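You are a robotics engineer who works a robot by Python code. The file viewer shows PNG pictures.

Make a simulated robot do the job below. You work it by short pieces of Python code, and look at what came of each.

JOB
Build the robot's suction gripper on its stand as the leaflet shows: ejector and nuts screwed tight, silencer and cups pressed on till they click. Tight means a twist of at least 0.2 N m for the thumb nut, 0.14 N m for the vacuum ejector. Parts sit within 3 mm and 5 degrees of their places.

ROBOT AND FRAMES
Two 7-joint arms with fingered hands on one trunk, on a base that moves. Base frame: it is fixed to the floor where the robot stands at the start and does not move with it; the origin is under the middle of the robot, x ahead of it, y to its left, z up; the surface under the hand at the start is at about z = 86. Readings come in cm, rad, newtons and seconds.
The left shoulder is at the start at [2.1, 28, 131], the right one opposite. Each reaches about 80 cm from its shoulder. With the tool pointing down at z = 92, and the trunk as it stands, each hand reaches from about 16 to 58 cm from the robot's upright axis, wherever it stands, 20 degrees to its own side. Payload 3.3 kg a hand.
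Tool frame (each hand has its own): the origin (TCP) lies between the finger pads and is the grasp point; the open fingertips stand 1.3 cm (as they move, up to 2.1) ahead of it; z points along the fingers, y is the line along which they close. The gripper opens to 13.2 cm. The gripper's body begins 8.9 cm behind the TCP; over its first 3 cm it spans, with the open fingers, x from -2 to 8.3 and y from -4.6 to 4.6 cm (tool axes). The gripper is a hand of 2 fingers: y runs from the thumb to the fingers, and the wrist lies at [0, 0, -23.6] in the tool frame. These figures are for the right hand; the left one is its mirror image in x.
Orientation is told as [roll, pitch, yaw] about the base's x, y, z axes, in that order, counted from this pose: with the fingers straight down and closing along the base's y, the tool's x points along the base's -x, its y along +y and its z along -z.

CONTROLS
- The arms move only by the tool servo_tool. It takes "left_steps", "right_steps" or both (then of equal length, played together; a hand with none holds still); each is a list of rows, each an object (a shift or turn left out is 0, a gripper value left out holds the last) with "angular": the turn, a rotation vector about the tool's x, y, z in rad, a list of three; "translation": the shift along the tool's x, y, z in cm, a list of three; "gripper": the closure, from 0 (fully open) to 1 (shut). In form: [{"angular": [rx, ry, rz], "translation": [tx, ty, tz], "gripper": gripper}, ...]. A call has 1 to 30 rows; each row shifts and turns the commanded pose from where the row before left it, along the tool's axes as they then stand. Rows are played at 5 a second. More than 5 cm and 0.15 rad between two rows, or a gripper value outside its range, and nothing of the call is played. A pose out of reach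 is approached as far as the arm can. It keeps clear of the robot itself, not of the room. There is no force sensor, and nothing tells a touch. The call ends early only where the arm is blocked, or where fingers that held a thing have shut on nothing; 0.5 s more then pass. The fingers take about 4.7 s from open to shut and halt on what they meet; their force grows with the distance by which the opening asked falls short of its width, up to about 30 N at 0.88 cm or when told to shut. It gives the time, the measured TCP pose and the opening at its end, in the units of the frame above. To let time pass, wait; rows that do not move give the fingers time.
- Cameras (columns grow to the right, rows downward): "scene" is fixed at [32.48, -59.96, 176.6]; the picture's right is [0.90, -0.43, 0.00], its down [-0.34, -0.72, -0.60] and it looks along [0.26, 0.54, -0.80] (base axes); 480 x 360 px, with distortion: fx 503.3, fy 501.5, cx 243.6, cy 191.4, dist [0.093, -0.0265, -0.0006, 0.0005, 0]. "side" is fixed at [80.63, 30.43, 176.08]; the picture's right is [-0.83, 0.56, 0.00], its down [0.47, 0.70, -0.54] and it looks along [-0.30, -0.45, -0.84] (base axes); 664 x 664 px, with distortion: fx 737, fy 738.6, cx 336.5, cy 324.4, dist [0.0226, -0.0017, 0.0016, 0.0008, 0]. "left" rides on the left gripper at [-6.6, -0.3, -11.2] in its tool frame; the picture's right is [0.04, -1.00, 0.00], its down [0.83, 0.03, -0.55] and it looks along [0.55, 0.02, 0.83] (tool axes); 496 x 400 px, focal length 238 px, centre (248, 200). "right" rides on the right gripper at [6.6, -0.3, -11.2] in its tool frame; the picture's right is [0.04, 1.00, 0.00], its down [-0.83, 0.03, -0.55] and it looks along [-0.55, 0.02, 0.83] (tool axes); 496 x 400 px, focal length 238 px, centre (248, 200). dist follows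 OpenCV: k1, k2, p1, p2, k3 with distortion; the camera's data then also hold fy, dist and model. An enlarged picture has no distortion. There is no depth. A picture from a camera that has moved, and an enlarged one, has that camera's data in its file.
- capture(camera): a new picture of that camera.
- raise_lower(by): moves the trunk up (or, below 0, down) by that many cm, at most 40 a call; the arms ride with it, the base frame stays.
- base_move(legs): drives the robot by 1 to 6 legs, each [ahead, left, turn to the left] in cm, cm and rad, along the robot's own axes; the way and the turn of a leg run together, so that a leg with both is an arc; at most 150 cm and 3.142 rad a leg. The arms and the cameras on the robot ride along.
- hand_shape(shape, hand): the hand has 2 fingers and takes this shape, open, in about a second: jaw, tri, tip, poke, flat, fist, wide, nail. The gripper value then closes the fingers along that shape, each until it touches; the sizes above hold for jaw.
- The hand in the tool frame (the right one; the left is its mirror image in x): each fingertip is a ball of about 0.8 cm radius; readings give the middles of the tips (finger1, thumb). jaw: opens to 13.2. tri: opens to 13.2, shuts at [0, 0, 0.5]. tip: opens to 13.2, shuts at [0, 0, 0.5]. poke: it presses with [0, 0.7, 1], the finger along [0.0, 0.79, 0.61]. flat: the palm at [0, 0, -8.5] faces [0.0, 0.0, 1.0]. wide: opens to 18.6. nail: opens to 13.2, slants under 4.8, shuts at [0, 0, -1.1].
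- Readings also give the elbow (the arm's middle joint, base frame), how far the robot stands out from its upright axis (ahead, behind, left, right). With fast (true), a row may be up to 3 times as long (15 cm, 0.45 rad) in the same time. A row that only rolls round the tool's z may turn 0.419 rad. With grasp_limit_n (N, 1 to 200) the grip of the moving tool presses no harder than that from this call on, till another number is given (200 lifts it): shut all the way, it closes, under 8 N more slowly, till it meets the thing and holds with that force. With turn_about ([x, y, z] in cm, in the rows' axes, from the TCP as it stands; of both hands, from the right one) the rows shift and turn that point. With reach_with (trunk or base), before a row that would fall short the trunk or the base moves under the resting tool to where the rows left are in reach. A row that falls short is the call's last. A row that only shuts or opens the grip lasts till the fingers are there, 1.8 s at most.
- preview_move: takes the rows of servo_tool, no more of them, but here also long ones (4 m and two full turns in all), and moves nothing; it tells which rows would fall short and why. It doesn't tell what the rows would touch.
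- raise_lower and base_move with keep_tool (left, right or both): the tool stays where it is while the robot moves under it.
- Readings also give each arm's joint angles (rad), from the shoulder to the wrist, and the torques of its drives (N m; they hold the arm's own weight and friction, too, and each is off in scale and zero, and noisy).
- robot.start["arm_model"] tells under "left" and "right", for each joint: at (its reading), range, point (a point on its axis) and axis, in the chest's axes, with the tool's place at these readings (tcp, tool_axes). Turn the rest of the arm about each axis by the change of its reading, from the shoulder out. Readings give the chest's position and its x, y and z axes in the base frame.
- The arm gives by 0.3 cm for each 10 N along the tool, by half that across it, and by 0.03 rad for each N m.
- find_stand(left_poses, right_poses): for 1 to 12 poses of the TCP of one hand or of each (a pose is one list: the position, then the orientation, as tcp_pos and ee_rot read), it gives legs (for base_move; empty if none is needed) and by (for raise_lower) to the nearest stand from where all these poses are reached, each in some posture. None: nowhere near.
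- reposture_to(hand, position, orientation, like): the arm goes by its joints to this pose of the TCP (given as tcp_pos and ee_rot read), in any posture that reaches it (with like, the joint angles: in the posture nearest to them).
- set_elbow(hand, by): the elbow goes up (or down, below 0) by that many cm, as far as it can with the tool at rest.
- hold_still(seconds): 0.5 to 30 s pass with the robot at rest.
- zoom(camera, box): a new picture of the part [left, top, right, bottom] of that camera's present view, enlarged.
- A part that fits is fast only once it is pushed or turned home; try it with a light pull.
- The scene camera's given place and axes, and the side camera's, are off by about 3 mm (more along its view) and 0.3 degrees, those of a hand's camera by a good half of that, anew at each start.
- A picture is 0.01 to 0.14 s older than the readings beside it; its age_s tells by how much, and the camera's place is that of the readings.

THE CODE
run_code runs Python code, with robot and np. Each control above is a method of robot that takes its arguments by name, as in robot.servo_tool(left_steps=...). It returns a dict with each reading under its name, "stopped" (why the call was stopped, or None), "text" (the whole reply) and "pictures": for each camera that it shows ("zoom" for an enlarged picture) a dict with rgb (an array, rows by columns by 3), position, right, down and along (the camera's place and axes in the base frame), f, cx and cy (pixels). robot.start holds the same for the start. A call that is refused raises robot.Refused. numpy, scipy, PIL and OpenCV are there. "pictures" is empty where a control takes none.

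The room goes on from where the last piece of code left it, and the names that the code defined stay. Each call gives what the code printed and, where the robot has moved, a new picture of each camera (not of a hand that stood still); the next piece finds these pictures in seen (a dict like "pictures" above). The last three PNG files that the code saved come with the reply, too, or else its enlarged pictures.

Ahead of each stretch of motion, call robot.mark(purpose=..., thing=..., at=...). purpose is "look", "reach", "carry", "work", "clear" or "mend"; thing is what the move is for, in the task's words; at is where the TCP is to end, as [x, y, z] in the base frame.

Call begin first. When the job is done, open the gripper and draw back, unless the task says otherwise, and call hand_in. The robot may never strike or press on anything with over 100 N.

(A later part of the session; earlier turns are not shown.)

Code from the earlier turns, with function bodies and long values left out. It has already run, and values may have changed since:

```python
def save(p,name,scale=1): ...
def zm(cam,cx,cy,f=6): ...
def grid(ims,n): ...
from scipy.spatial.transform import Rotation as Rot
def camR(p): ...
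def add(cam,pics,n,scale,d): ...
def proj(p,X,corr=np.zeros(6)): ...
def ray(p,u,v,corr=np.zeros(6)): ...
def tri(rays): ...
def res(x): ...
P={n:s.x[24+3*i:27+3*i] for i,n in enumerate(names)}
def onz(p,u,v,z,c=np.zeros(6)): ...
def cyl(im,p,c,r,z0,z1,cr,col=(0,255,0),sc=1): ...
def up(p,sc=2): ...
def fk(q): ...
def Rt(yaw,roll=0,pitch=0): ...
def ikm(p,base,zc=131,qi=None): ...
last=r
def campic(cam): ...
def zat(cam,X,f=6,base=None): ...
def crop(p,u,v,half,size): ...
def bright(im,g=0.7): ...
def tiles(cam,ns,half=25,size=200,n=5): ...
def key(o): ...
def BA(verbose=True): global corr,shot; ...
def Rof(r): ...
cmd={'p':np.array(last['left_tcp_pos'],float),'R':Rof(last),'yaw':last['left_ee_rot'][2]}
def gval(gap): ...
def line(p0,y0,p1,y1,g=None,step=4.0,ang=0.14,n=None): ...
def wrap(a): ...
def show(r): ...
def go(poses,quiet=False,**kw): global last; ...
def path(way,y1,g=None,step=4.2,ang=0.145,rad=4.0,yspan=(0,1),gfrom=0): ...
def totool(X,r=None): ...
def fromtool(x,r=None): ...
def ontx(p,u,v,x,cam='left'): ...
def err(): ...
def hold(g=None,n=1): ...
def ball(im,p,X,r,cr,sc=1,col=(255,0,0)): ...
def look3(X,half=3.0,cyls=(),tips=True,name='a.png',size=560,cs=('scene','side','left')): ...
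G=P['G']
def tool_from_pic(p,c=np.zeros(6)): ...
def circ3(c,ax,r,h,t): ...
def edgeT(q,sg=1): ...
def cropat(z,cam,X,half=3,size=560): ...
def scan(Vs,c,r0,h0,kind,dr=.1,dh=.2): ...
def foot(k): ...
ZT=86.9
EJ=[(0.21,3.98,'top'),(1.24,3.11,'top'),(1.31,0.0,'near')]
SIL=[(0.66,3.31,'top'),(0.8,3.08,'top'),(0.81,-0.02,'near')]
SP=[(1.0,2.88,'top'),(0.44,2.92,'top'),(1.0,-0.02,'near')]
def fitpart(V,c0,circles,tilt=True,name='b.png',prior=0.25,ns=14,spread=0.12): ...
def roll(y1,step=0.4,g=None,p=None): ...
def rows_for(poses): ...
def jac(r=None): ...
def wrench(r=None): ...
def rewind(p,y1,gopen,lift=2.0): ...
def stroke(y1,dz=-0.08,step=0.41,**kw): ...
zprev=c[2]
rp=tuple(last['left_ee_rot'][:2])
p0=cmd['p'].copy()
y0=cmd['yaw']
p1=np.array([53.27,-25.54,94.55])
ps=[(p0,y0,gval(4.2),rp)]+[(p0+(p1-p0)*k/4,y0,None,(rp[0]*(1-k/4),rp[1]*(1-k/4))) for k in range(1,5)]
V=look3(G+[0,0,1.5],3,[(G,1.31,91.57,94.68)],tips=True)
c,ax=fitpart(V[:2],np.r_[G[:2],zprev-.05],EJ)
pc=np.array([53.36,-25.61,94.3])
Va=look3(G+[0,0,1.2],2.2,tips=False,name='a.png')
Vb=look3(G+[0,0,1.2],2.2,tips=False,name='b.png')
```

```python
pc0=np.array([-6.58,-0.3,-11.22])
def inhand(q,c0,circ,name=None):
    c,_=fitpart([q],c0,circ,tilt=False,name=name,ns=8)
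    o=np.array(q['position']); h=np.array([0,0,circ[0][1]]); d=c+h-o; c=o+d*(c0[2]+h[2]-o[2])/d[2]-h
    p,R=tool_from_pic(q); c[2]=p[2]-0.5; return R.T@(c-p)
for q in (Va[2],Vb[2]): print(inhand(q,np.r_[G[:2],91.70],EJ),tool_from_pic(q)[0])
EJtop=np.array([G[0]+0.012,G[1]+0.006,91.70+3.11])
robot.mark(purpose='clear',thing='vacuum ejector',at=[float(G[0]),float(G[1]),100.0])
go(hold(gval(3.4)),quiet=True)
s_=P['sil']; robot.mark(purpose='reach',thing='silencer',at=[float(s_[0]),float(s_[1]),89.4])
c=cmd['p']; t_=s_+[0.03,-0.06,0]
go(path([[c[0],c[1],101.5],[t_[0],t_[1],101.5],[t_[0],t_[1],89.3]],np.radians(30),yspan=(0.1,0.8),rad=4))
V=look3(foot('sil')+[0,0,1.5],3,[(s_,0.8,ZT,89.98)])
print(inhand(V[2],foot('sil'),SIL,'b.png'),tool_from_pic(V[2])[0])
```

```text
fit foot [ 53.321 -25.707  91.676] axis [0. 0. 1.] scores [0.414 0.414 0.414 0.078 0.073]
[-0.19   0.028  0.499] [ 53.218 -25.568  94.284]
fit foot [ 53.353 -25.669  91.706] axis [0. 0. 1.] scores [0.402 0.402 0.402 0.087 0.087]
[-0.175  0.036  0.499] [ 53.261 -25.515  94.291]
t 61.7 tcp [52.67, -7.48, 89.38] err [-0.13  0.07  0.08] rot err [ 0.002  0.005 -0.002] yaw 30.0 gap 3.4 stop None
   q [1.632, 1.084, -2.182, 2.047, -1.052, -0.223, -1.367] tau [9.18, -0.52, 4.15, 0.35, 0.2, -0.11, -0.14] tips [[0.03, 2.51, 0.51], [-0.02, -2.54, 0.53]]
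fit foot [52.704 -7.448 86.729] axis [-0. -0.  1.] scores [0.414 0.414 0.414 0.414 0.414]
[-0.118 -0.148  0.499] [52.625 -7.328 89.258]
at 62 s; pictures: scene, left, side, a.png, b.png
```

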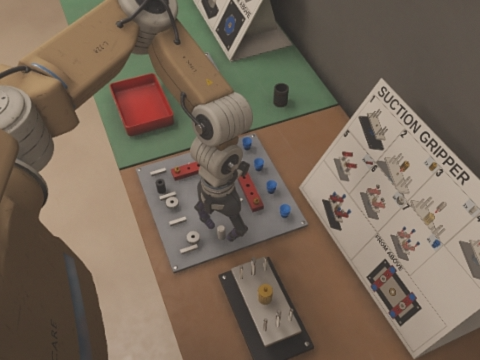

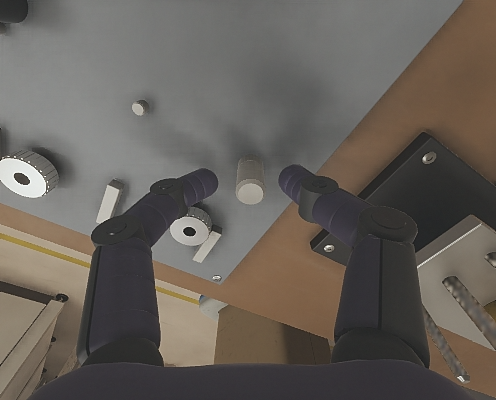

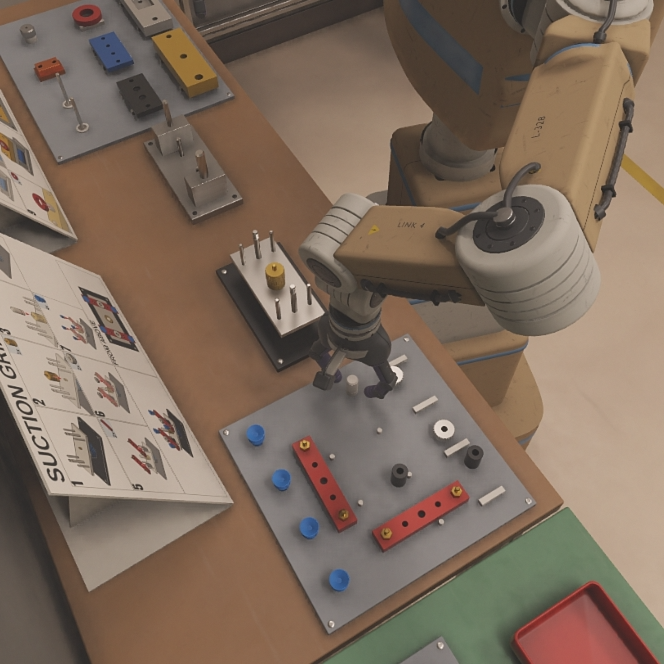

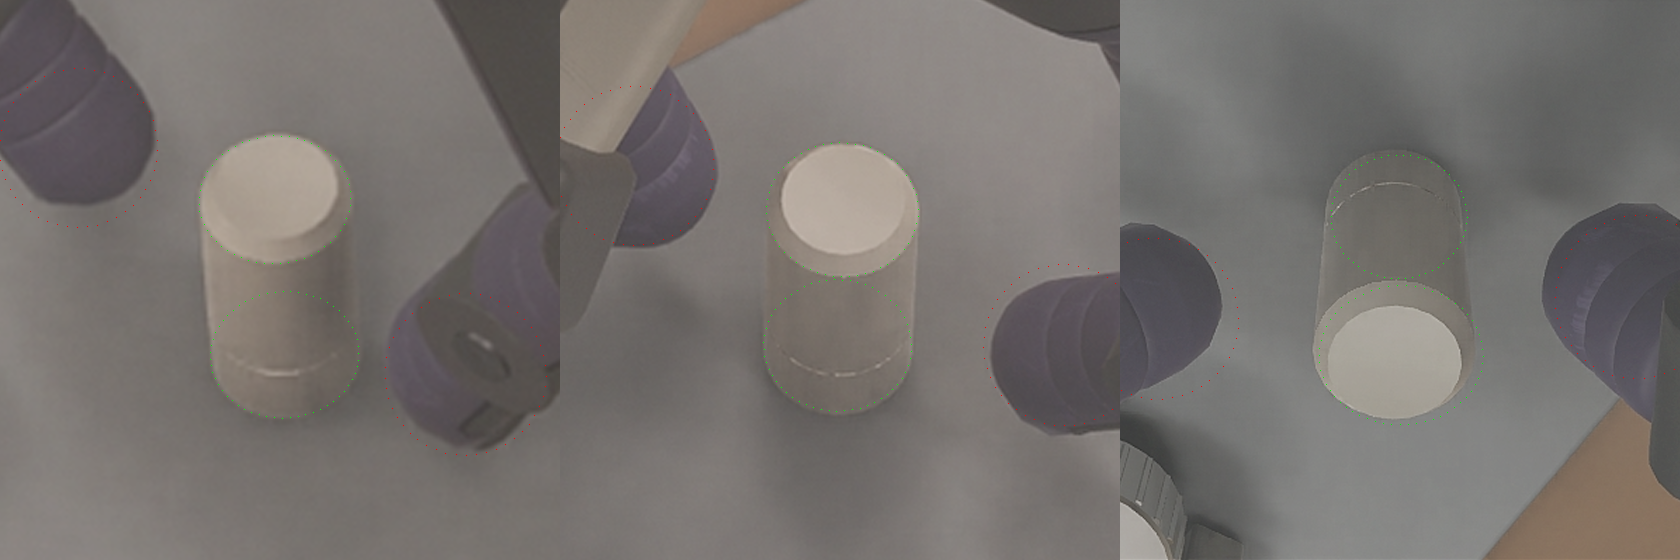

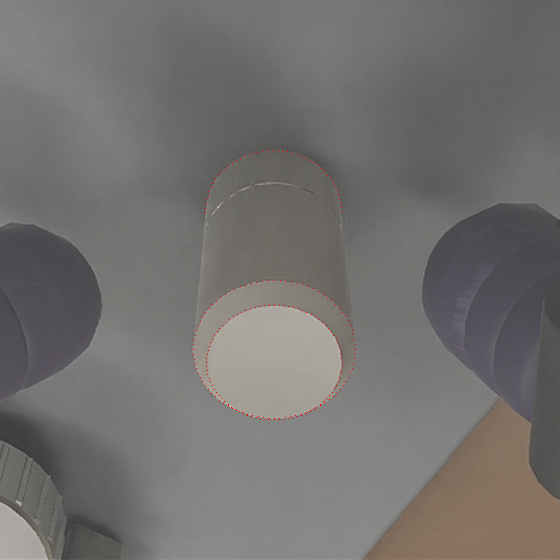

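```python
def centre(off,g=None):
    d=cmd['R']@np.array([off[0],off[1]-0.03,0]); d[2]=0; return [(cmd['p']+d,cmd['yaw'],g)]
ps=centre([-0.118,-0.148],gval(2.6)); ps+=[(ps[0][0],cmd['yaw'],None),(ps[0][0],cmd['yaw'],1.0)]
go(ps,grasp_limit_n=20); print('cmd-part',cmd['p']-foot('sil'))
V=look3(foot('sil')+[0,0,1.5],3,[(s_,0.8,ZT,89.98)],tips=False,name='c.png'); c,ax=fitpart(V[:2],foot('sil'),SIL,name='c.png')
hgt=cmd['p'][2]-c[2]
if 0.9<last['left_finger_gap']<1.8 and ax[2]>0.998:
    robot.mark(purpose='carry',thing='silencer',at=[float(G[0]),float(G[1]),97.3])
    c=cmd['p']; t_=EJtop+[0.02,-0.14,0]
    go(path([[c[0],c[1],103],[t_[0],t_[1],103],[t_[0],t_[1],95.68+0.5+hgt]],cmd['yaw'],rad=3))
    V=look3(EJtop+[0,0,2.3],3,[(EJtop,0.8,96.18,99.26)],tips=False); c,ax=fitpart(V[:2],np.r_[G[:2],96.18],SIL); print(c-EJtop)
```

```text
t 63.6 tcp [52.9, -7.55, 89.38] err [-0.09  0.1   0.08] rot err [ 0.002  0.005 -0.002] yaw 30.0 gap 1.33 stop None
   q [1.634, 1.077, -2.178, 2.04, -1.052, -0.218, -1.368] tau [9.84, -1.18, 4.48, 0.33, 0.11, -0.05, -0.09] tips [[-0.03, 1.32, 0.38], [0.03, -1.2, 0.45]]
cmd-part [ 0.221 -0.155  2.4  ]
fit foot [52.799 -7.546 87.007] axis [-0.005 -0.014  1.   ] scores [0.433 0.433 0.433 0.433 0.433]
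t 66.4 tcp [53.4, -25.72, 98.62] err [-0.03 -0.02  0.15] rot err [ 0.003  0.005 -0.002] yaw 30.0 gap 1.25 stop None
   q [1.834, 0.482, -2.046, 1.963, -1.162, 0.08, -0.82] tau [13.26, -0.38, 4.78, -0.65, 0.15, -0.03, -0.14] tips [[0.01, 1.32, 0.48], [-0.01, -1.33, 0.41]]
fit foot [ 53.283 -25.75   96.196] axis [ 0.004 -0.016  1.   ] scores [0.387 0.387 0.387 0.387 0.387]
[-0.124 -0.195  1.386]
at 66 s; pictures: scene, left, side, c.png, a.png, b.png
```

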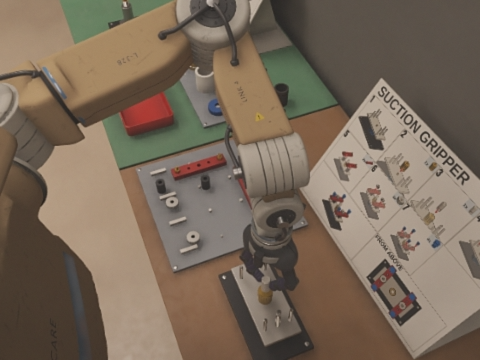

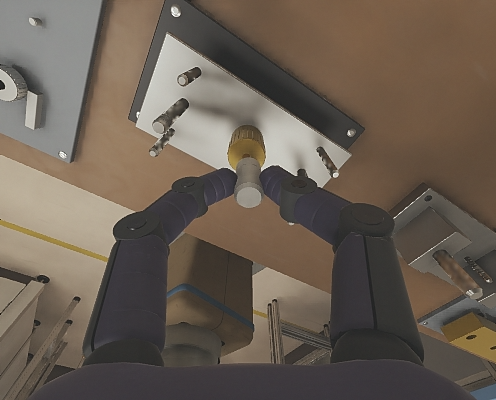

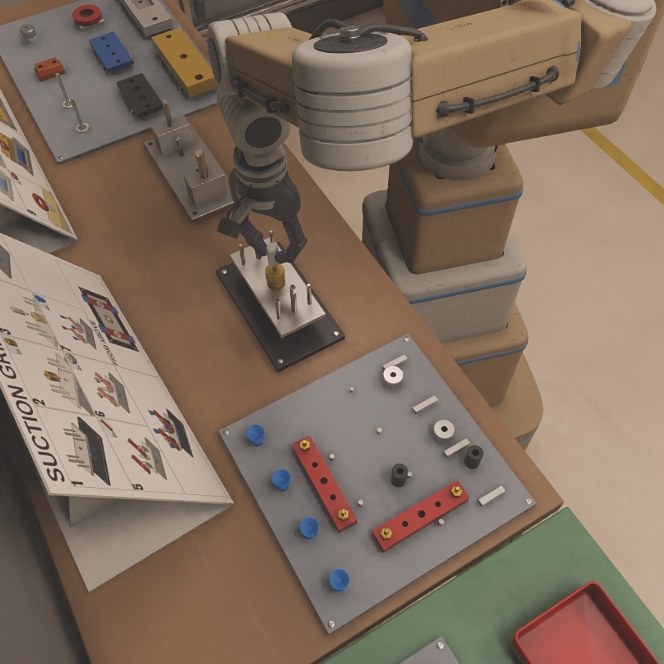

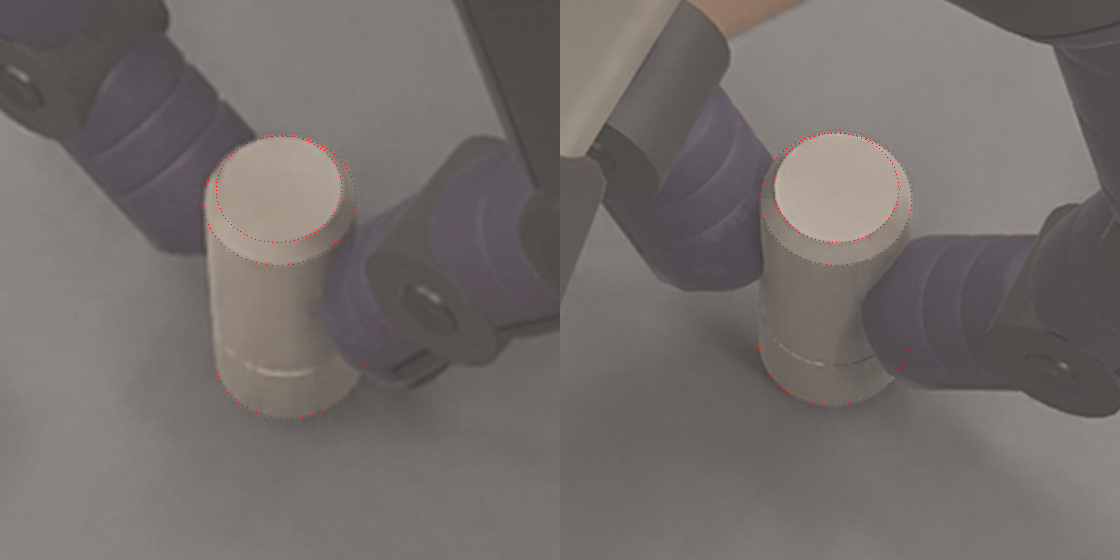

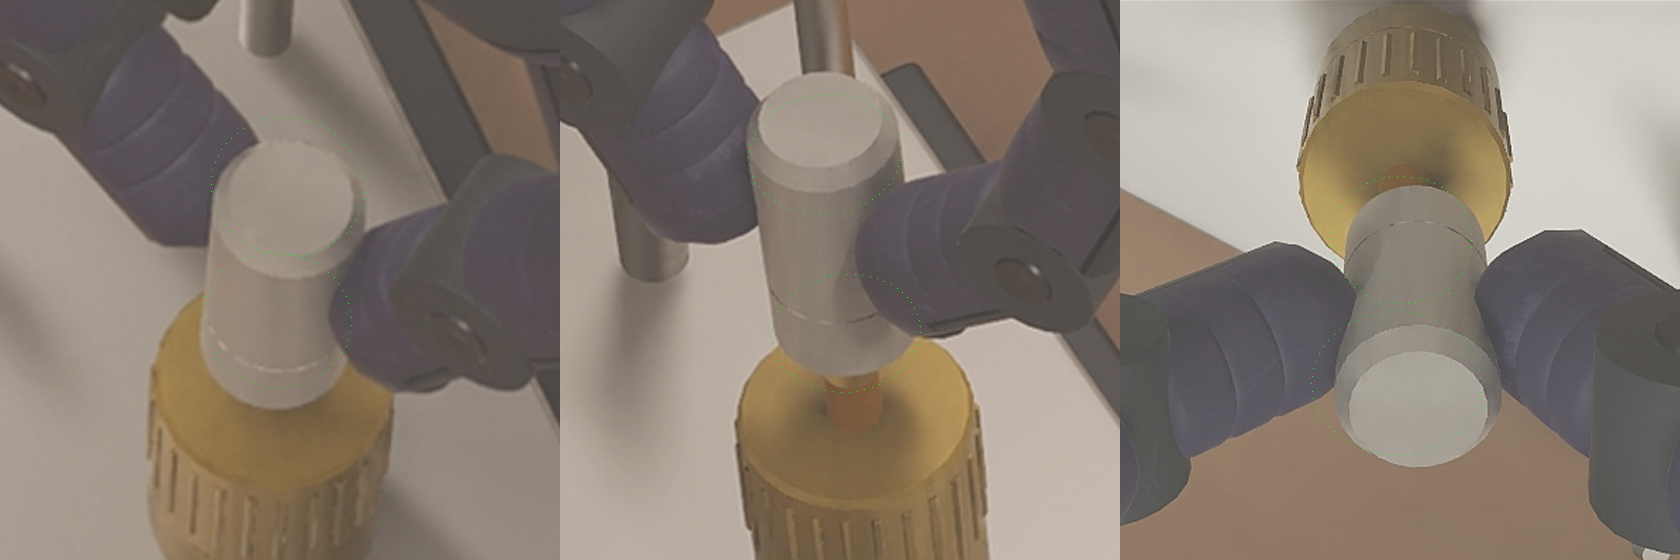

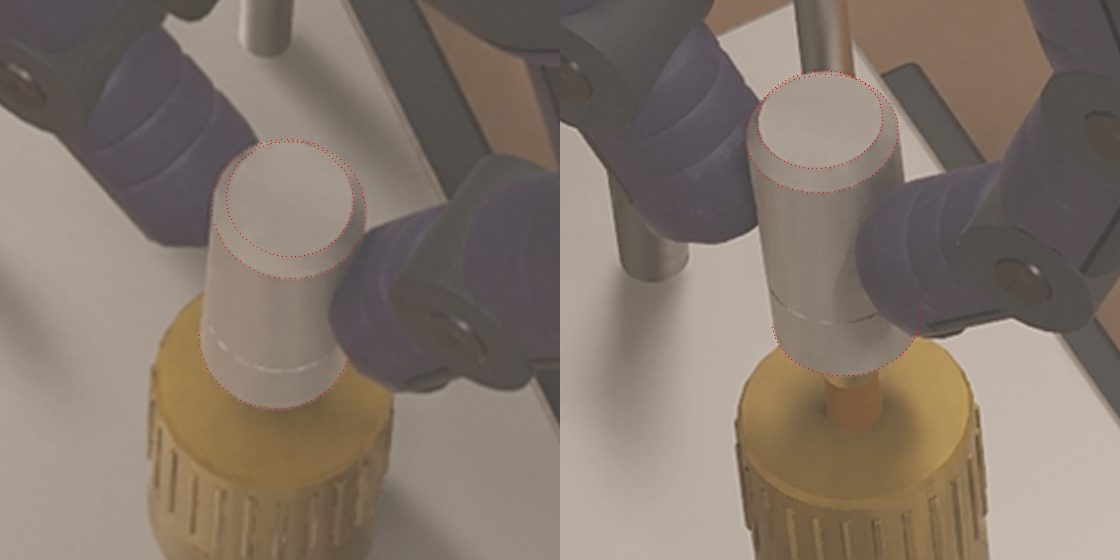

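```python
def down(d,zs,g=None,**kw):
    p=cmd['p']+np.r_[d[:2],0]; y=cmd['yaw']
    r=go([(p+[0,0,-z],y,g) for z in zs],**kw); print('wrench',wrench()); return r
off0=cmd['p'][2]-c[2]
down([0.124,0.2],[0.15,0.35,0.6,0.8,1.0],grasp_limit_n=30)
V=look3(EJtop+[0,0,1.6],3,[(EJtop,0.8,94.81,97.89)],tips=False); c,ax=fitpart(V[:2],np.r_[G[:2],95.25],SIL); print(c-EJtop,'give',off0-(cmd['p'][2]-c[2]))
```

```text
t 67.7 tcp [53.58, -25.41, 97.62] err [0.03 0.09 0.15] rot err [ 0.002  0.005 -0.002] yaw 30.0 gap 1.22 stop None
   q [1.81, 0.485, -2.058, 1.951, -1.148, 0.056, -0.836] tau [13.0, -0.84, 5.05, -0.07, 0.07, -0.07, -0.09] tips [[0.01, 1.32, 0.48], [-0.01, -1.33, 0.41]]
wrench [ 0.118 -0.057 -0.01 ]
fit foot [ 53.405 -25.592  95.137] axis [-0.002 -0.011  1.   ] scores [0.401 0.401 0.401 0.401 0.401]
[-0.002 -0.036  0.327] give -0.058408101279653124
at 68 s; pictures: scene, left, side, a.png, b.png
```

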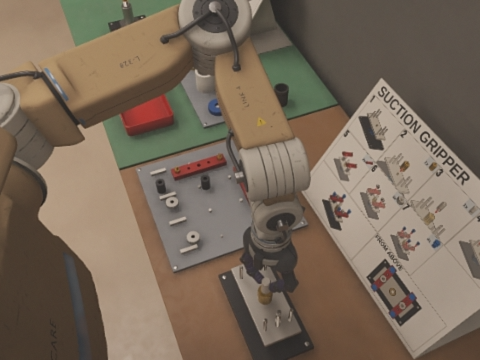

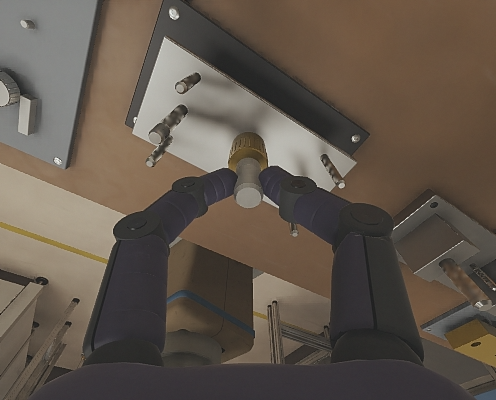

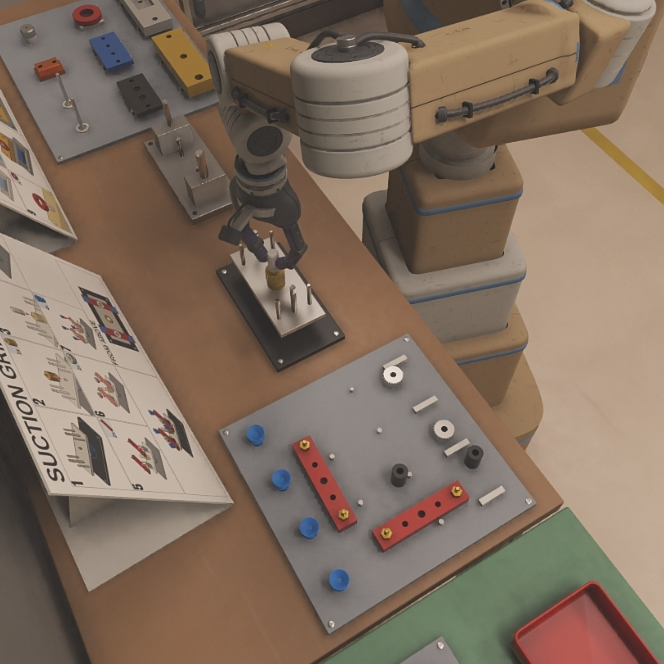

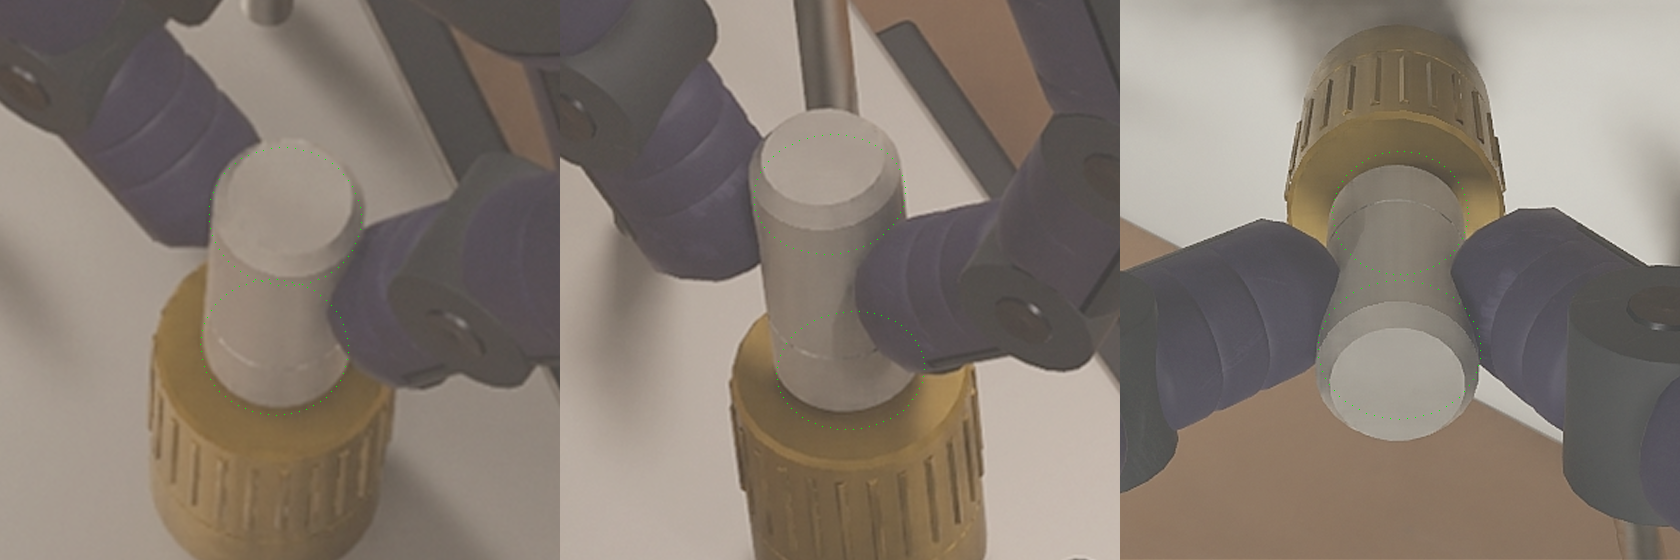

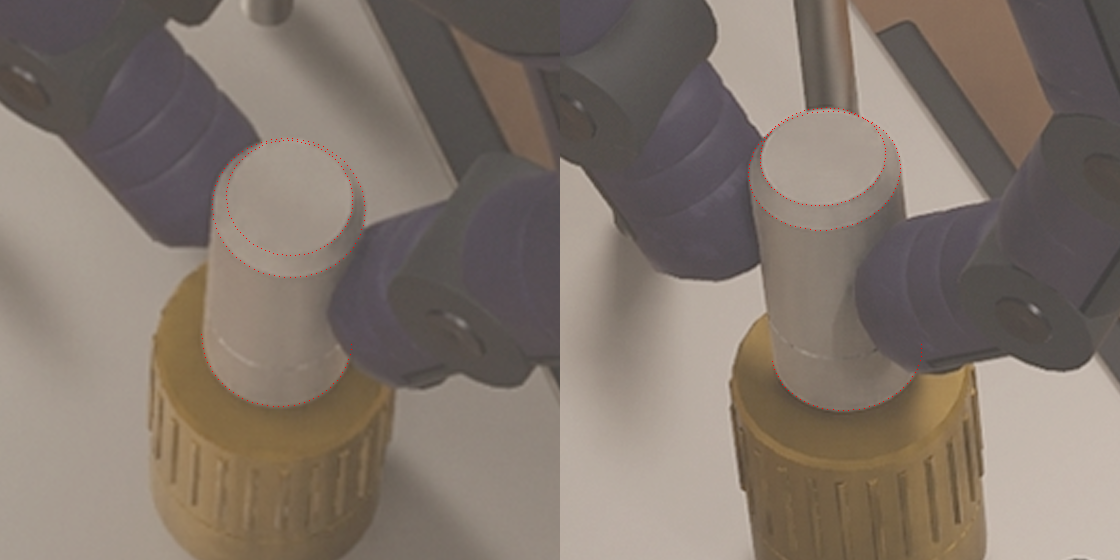

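```python
robot.mark(purpose='work',thing='silencer',at=[float(G[0]),float(G[1]),97.2])
tau0=np.array(last['left_joint torques'])
def fz():
    J=jac(); d=np.array(last['left_joint torques'])-tau0; w=1/np.array([1,1,.7,.7,.1,.1,.05])
    return np.linalg.lstsq(J[:,:3]*w[:,None],d*w,rcond=None)[0]
down([0,0.03],[0.2,0.4,0.6,0.8])
V=look3(EJtop+[0,0,1.6],3,[(EJtop,0.8,94.81,97.89)],tips=False); c,ax=fitpart(V[:2],np.r_[G[:2],94.9],SIL); print(c-EJtop,'give',off0-(cmd['p'][2]-c[2]),fz())
```

```text
t 68.9 tcp [53.68, -25.49, 97.22] err [ 0.13 -0.02  0.55] rot err [ 0.001 -0.    -0.002] yaw 30.0 gap 1.28 stop None
   q [1.798, 0.485, -2.061, 1.944, -1.143, 0.044, -0.843] tau [8.85, -2.13, 3.16, -0.28, 0.61, 0.28, -0.07] tips [[0.0, 1.35, 0.35], [0.0, -1.14, 0.36]]
wrench [-1.69  -1.482  0.01 ]
fit foot [ 53.406 -25.563  94.917] axis [-0.005 -0.005  1.   ] scores [0.398 0.398 0.398 0.398 0.398]
[-0.    -0.008  0.107] give 0.5210688697727903 [ -1.668  -1.463 -11.522]
at 69 s; pictures: scene, left, side, a.png, b.png
```

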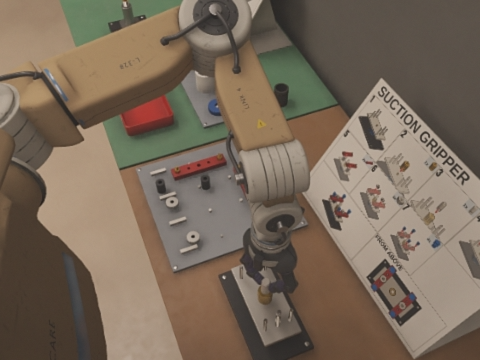

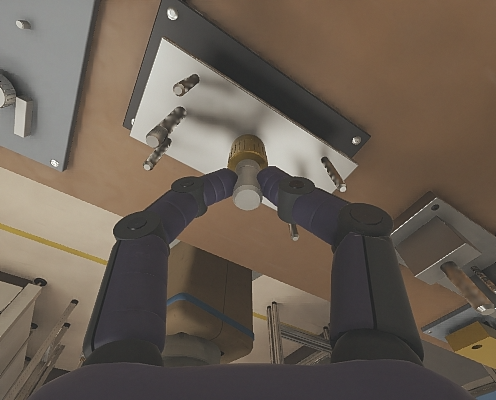

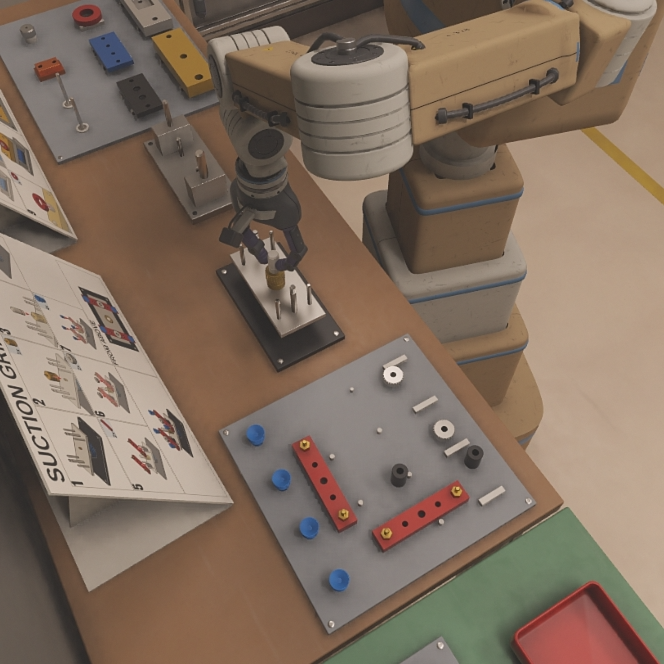

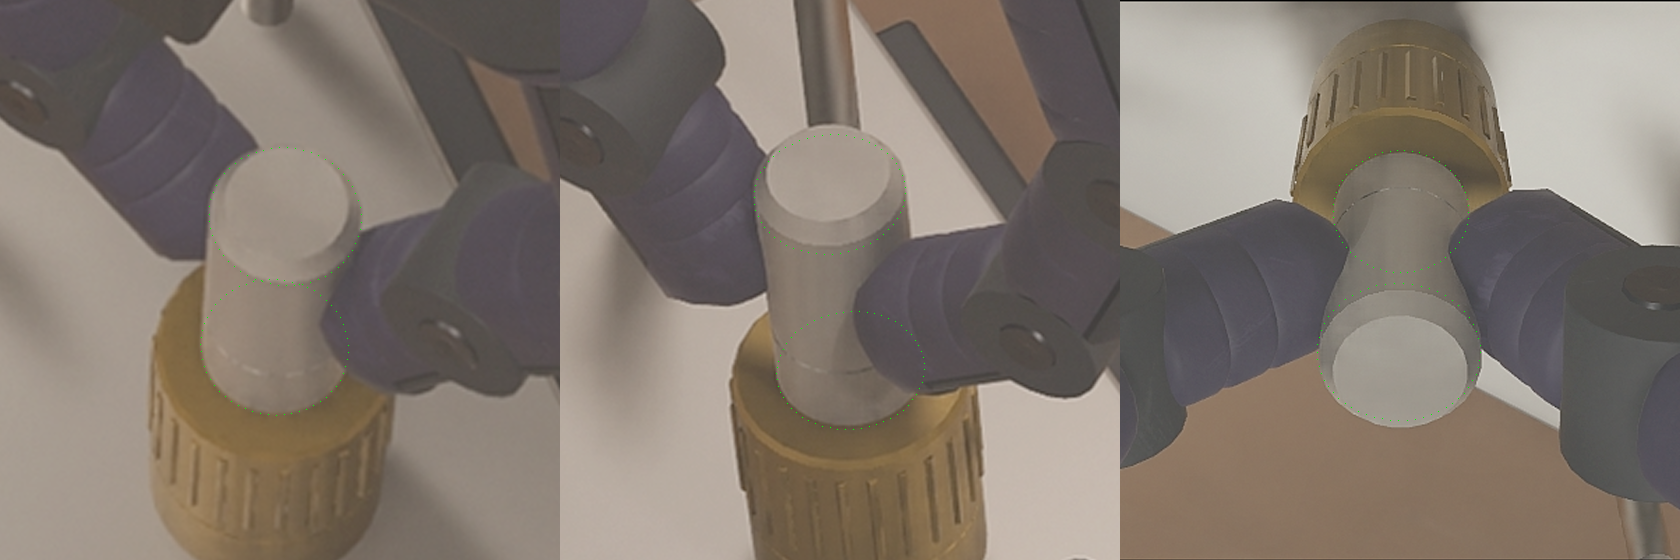

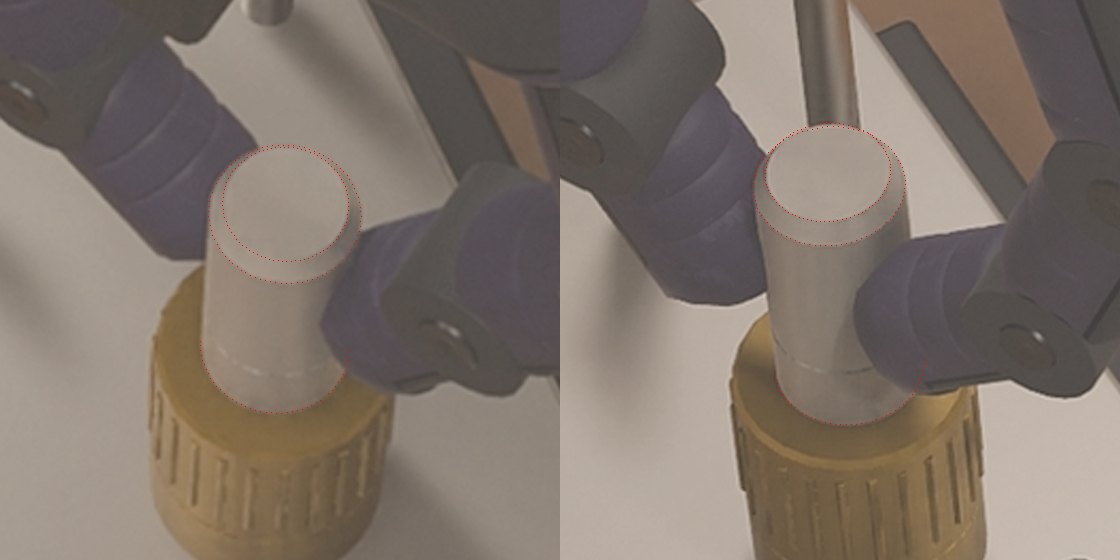

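```python
down([0.02,0.02],[0.18,0.36,0.55])
V=look3(EJtop+[0,0,1.6],3,[(EJtop,0.8,94.81,97.89)],tips=False); c,ax=fitpart(V[:2],np.r_[G[:2],94.87],SIL); print(c-EJtop,'give',off0-(cmd['p'][2]-c[2]),fz())
```

```text
t 69.7 tcp [53.58, -25.45, 97.09] err [ 0.01 -0.    0.97] rot err [ 0.001 -0.    -0.002] yaw 30.0 gap 1.37 stop None
   q [1.794, 0.485, -2.061, 1.937, -1.141, 0.042, -0.85] tau [5.75, -1.89, 1.41, -0.79, 0.7, 0.04, -0.18] tips [[0.0, 1.35, 0.35], [0.06, -1.21, 0.32]]
wrench [-0.738 -1.963 -0.1  ]
fit foot [ 53.409 -25.564  94.912] axis [-0.002 -0.005  1.   ] scores [0.395 0.395 0.395 0.395 0.395]
[ 0.002 -0.008  0.102] give 1.0665795450234157 [ -0.608  -2.016 -21.557]
at 70 s; pictures: scene, side, a.png, b.png
```

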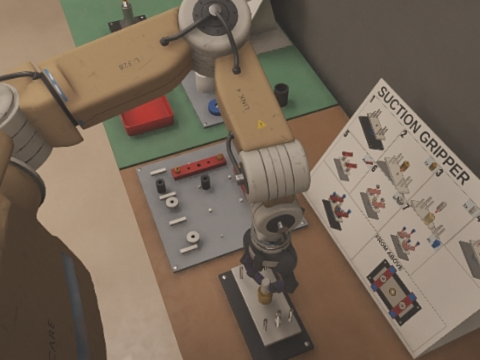

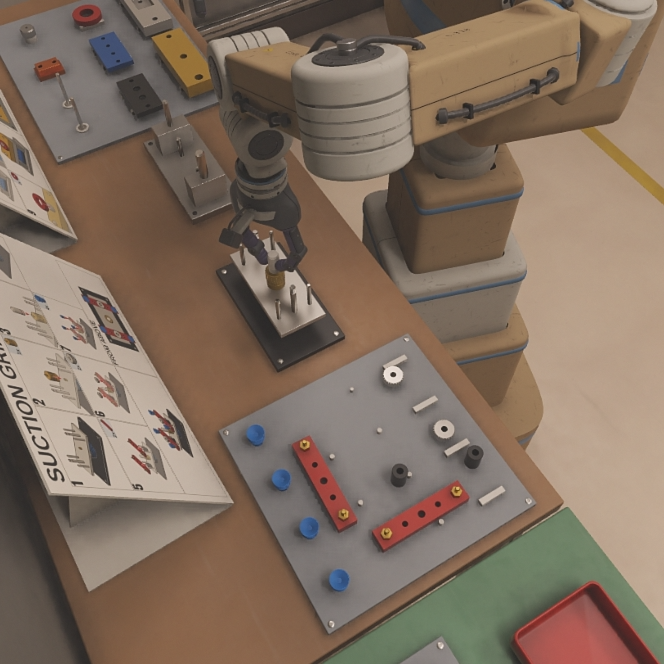

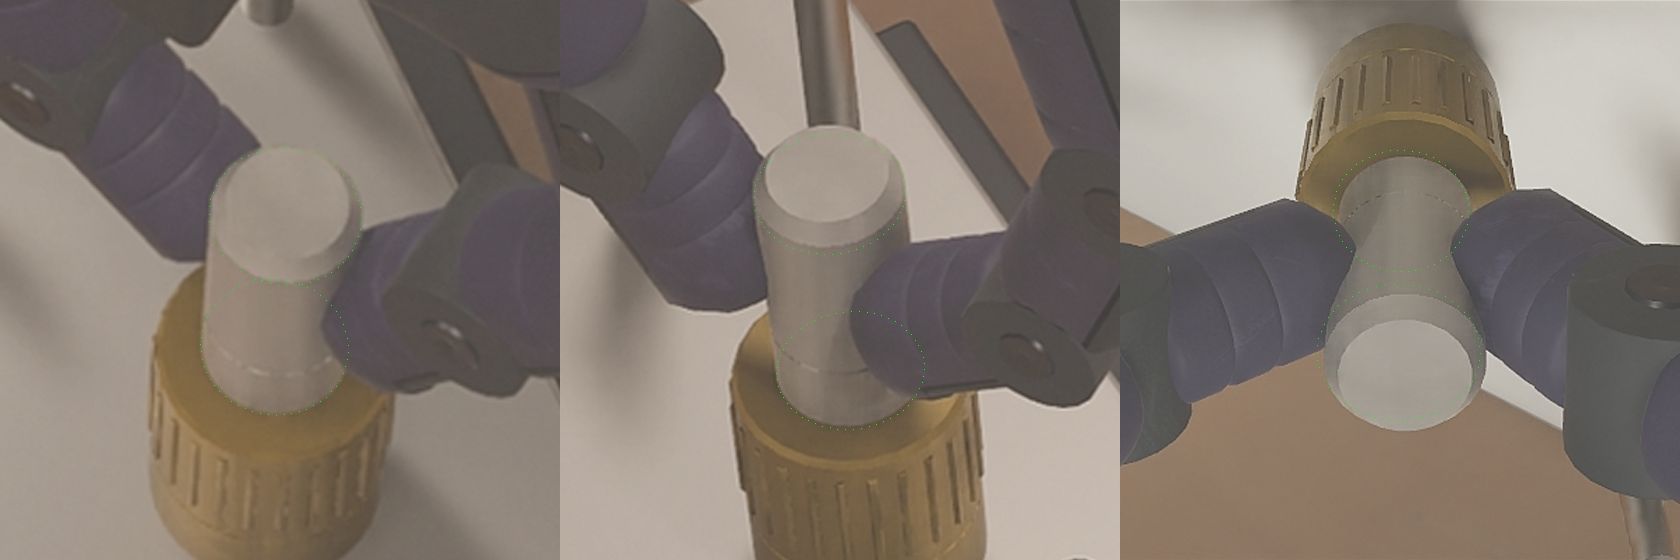

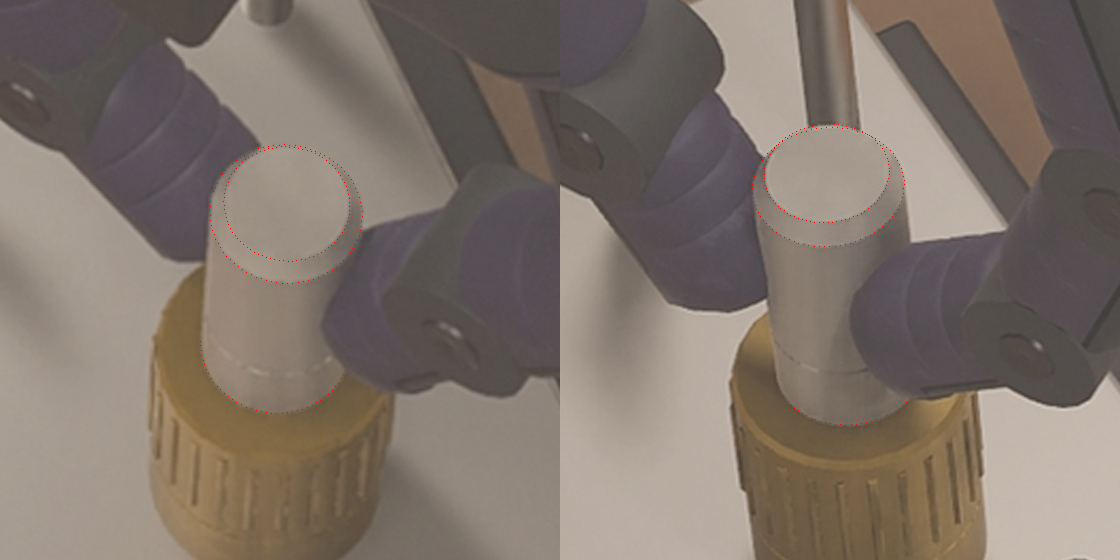

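```python
down([-0.02,-0.02],[-0.45,-0.85,-1.1])
V=look3(EJtop+[0,0,1.6],3,[(EJtop,0.8,94.81,97.89)],tips=False); c,ax=fitpart(V[:2],np.r_[G[:2],94.95],SIL); print(c-EJtop,'give',off0-(cmd['p'][2]-c[2]),fz())
```

```text
t 70.9 tcp [53.63, -25.44, 97.18] err [ 0.08  0.03 -0.04] rot err [ 0.002  0.002 -0.002] yaw 30.0 gap 1.34 stop None
   q [1.799, 0.489, -2.058, 1.95, -1.148, 0.047, -0.841] tau [13.43, -0.14, 4.49, 0.24, -0.22, 0.19, -0.09] tips [[0.0, 1.35, 0.35], [-0.01, -1.28, 0.47]]
wrench [-0.766  1.094 -0.01 ]
fit foot [ 53.407 -25.556  94.921] axis [-0.003 -0.001  1.   ] scores [0.402 0.402 0.402 0.402 0.402]
[ 0.    -0.     0.111] give -0.024576941241789996 [-0.853  1.183  1.278]
at 71 s; pictures: scene, side, a.png, b.png
```

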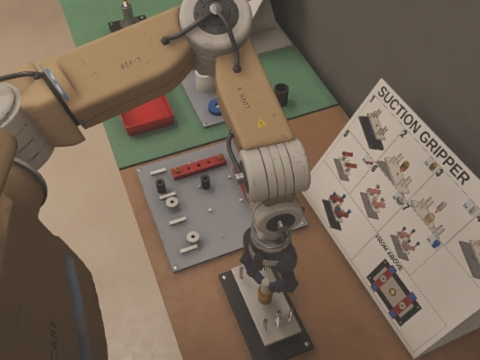

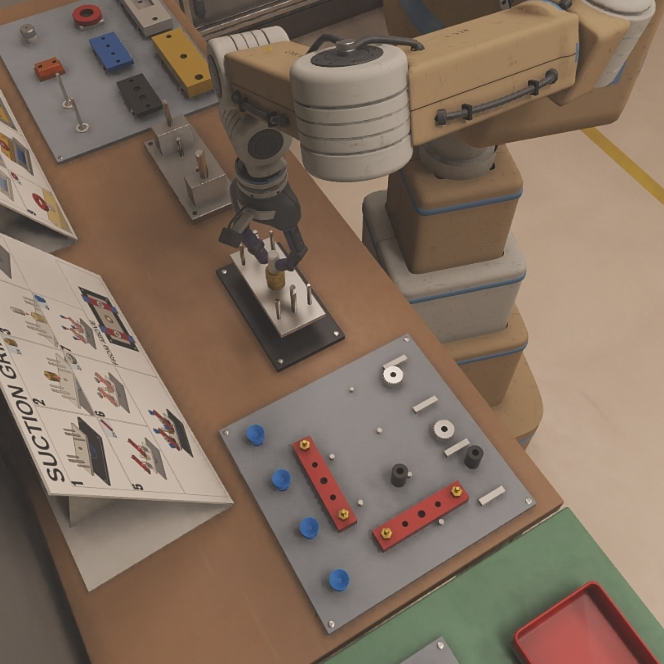

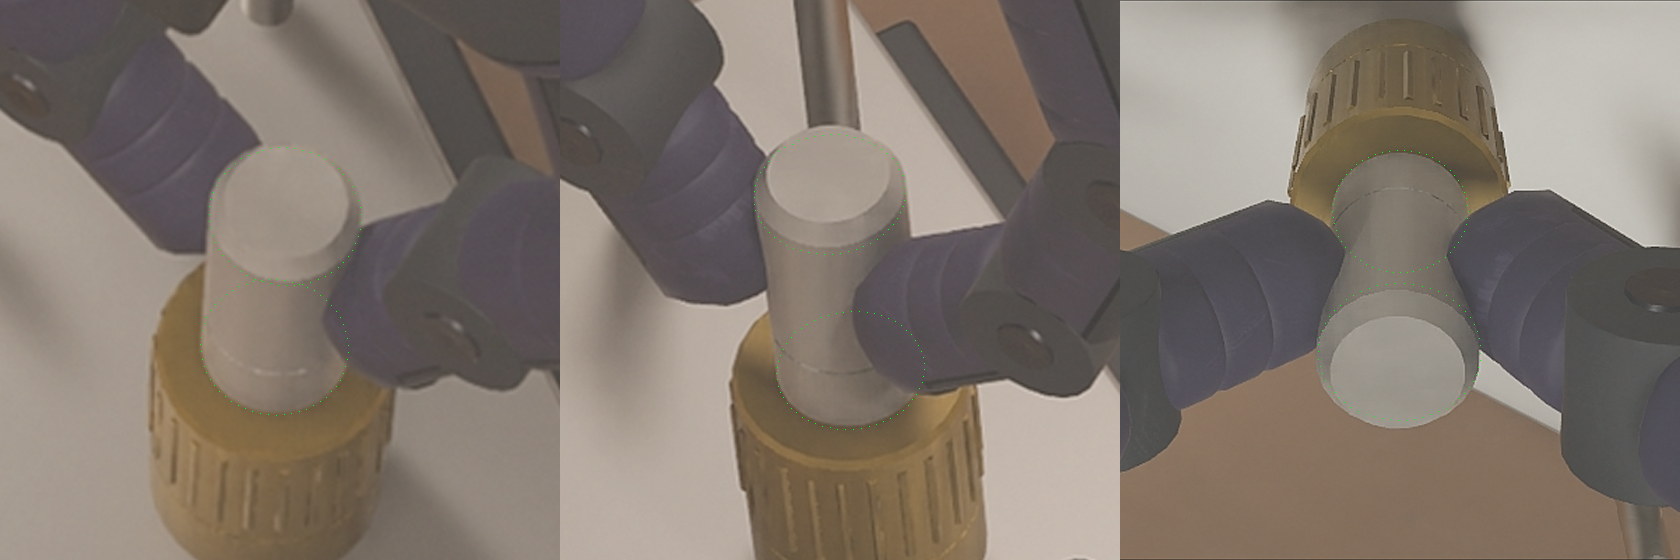

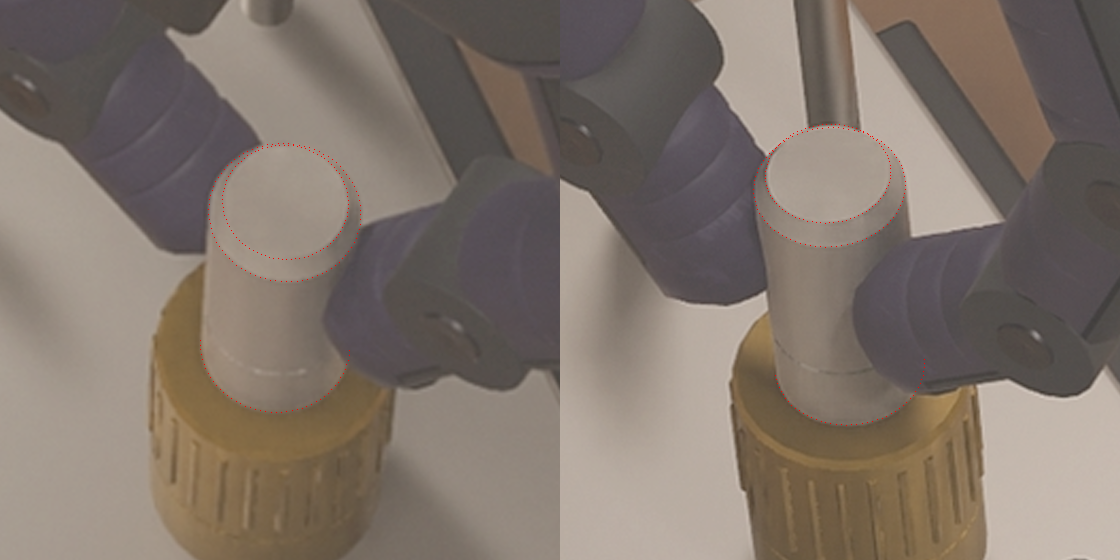

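```python
down([0,0],[-0.12])
V=look3(EJtop+[0,0,1.6],3,[(EJtop,0.8,94.81,97.89)],tips=False); c,ax=fitpart(V[:2],np.r_[G[:2],94.95],SIL,name='c.png'); print(c-EJtop,'give',off0-(cmd['p'][2]-c[2]),fz())
if c[2]<94.945:
    robot.mark(purpose='clear',thing='silencer',at=[float(G[0]),float(G[1]),101.0])
    go(hold(gval(2.6)),quiet=True)
    s_=P['spA']; robot.mark(purpose='reach',thing='spacer',at=[float(s_[0]),float(s_[1]),89.6])
    c=cmd['p']; t_=s_+[0.22,-0.12,0]
    go(path([[c[0],c[1],102.5],[c[0]+.5,-12,102],[t_[0],t_[1],96],[t_[0],t_[1],89.55]],np.radians(20),g=gval(3.2),yspan=(0.15,0.8),rad=3,gfrom=0.15))
    V=look3(foot('spA')+[0,0,1.5],3,[(s_,1.0,ZT,89.8)])
    o_=inhand(V[2],foot('spA'),SP,'b.png'); print(o_,tool_from_pic(V[2])[0])
```

```text
t 71.3 tcp [53.61, -25.44, 97.22] err [ 0.06  0.03 -0.12] rot err [0.001 0.002 0.   ] yaw 30.0 gap 1.33 stop None
   q [1.801, 0.487, -2.056, 1.948, -1.15, 0.049, -0.841] tau [13.66, -0.87, 5.97, -0.98, 0.05, 0.13, 0.0] tips [[0.0, 1.35, 0.35], [-0.01, -1.28, 0.47]]
wrench [-0.7    0.167  0.08 ]
fit foot [ 53.408 -25.558  94.919] axis [-0.004 -0.002  1.   ] scores [0.404 0.404 0.404 0.404 0.404]
[ 0.001 -0.002  0.109] give -0.14686144793465417 [-0.717  0.201  3.991]
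t 75.5 tcp [55.13, 6.33, 89.64] err [-0.09  0.28  0.09] rot err [0.005 0.003 0.007] yaw 20.0 gap 3.32 stop None
   q [1.719, 1.429, -2.227, 1.791, -1.065, -0.091, -2.101] tau [7.64, -1.87, 5.23, -0.46, 0.14, -0.07, -0.11] tips [[0.02, 2.42, 0.5], [0.02, -2.52, 0.55]]
fit foot [54.908  6.145 86.883] axis [-0.  0.  1.] scores [0.449 0.449 0.449 0.449 0.449]
[ 0.103 -0.103  0.5  ] [54.981  6.279 89.641]
at 75 s; pictures: scene, left, side, c.png, a.png, b.png
```

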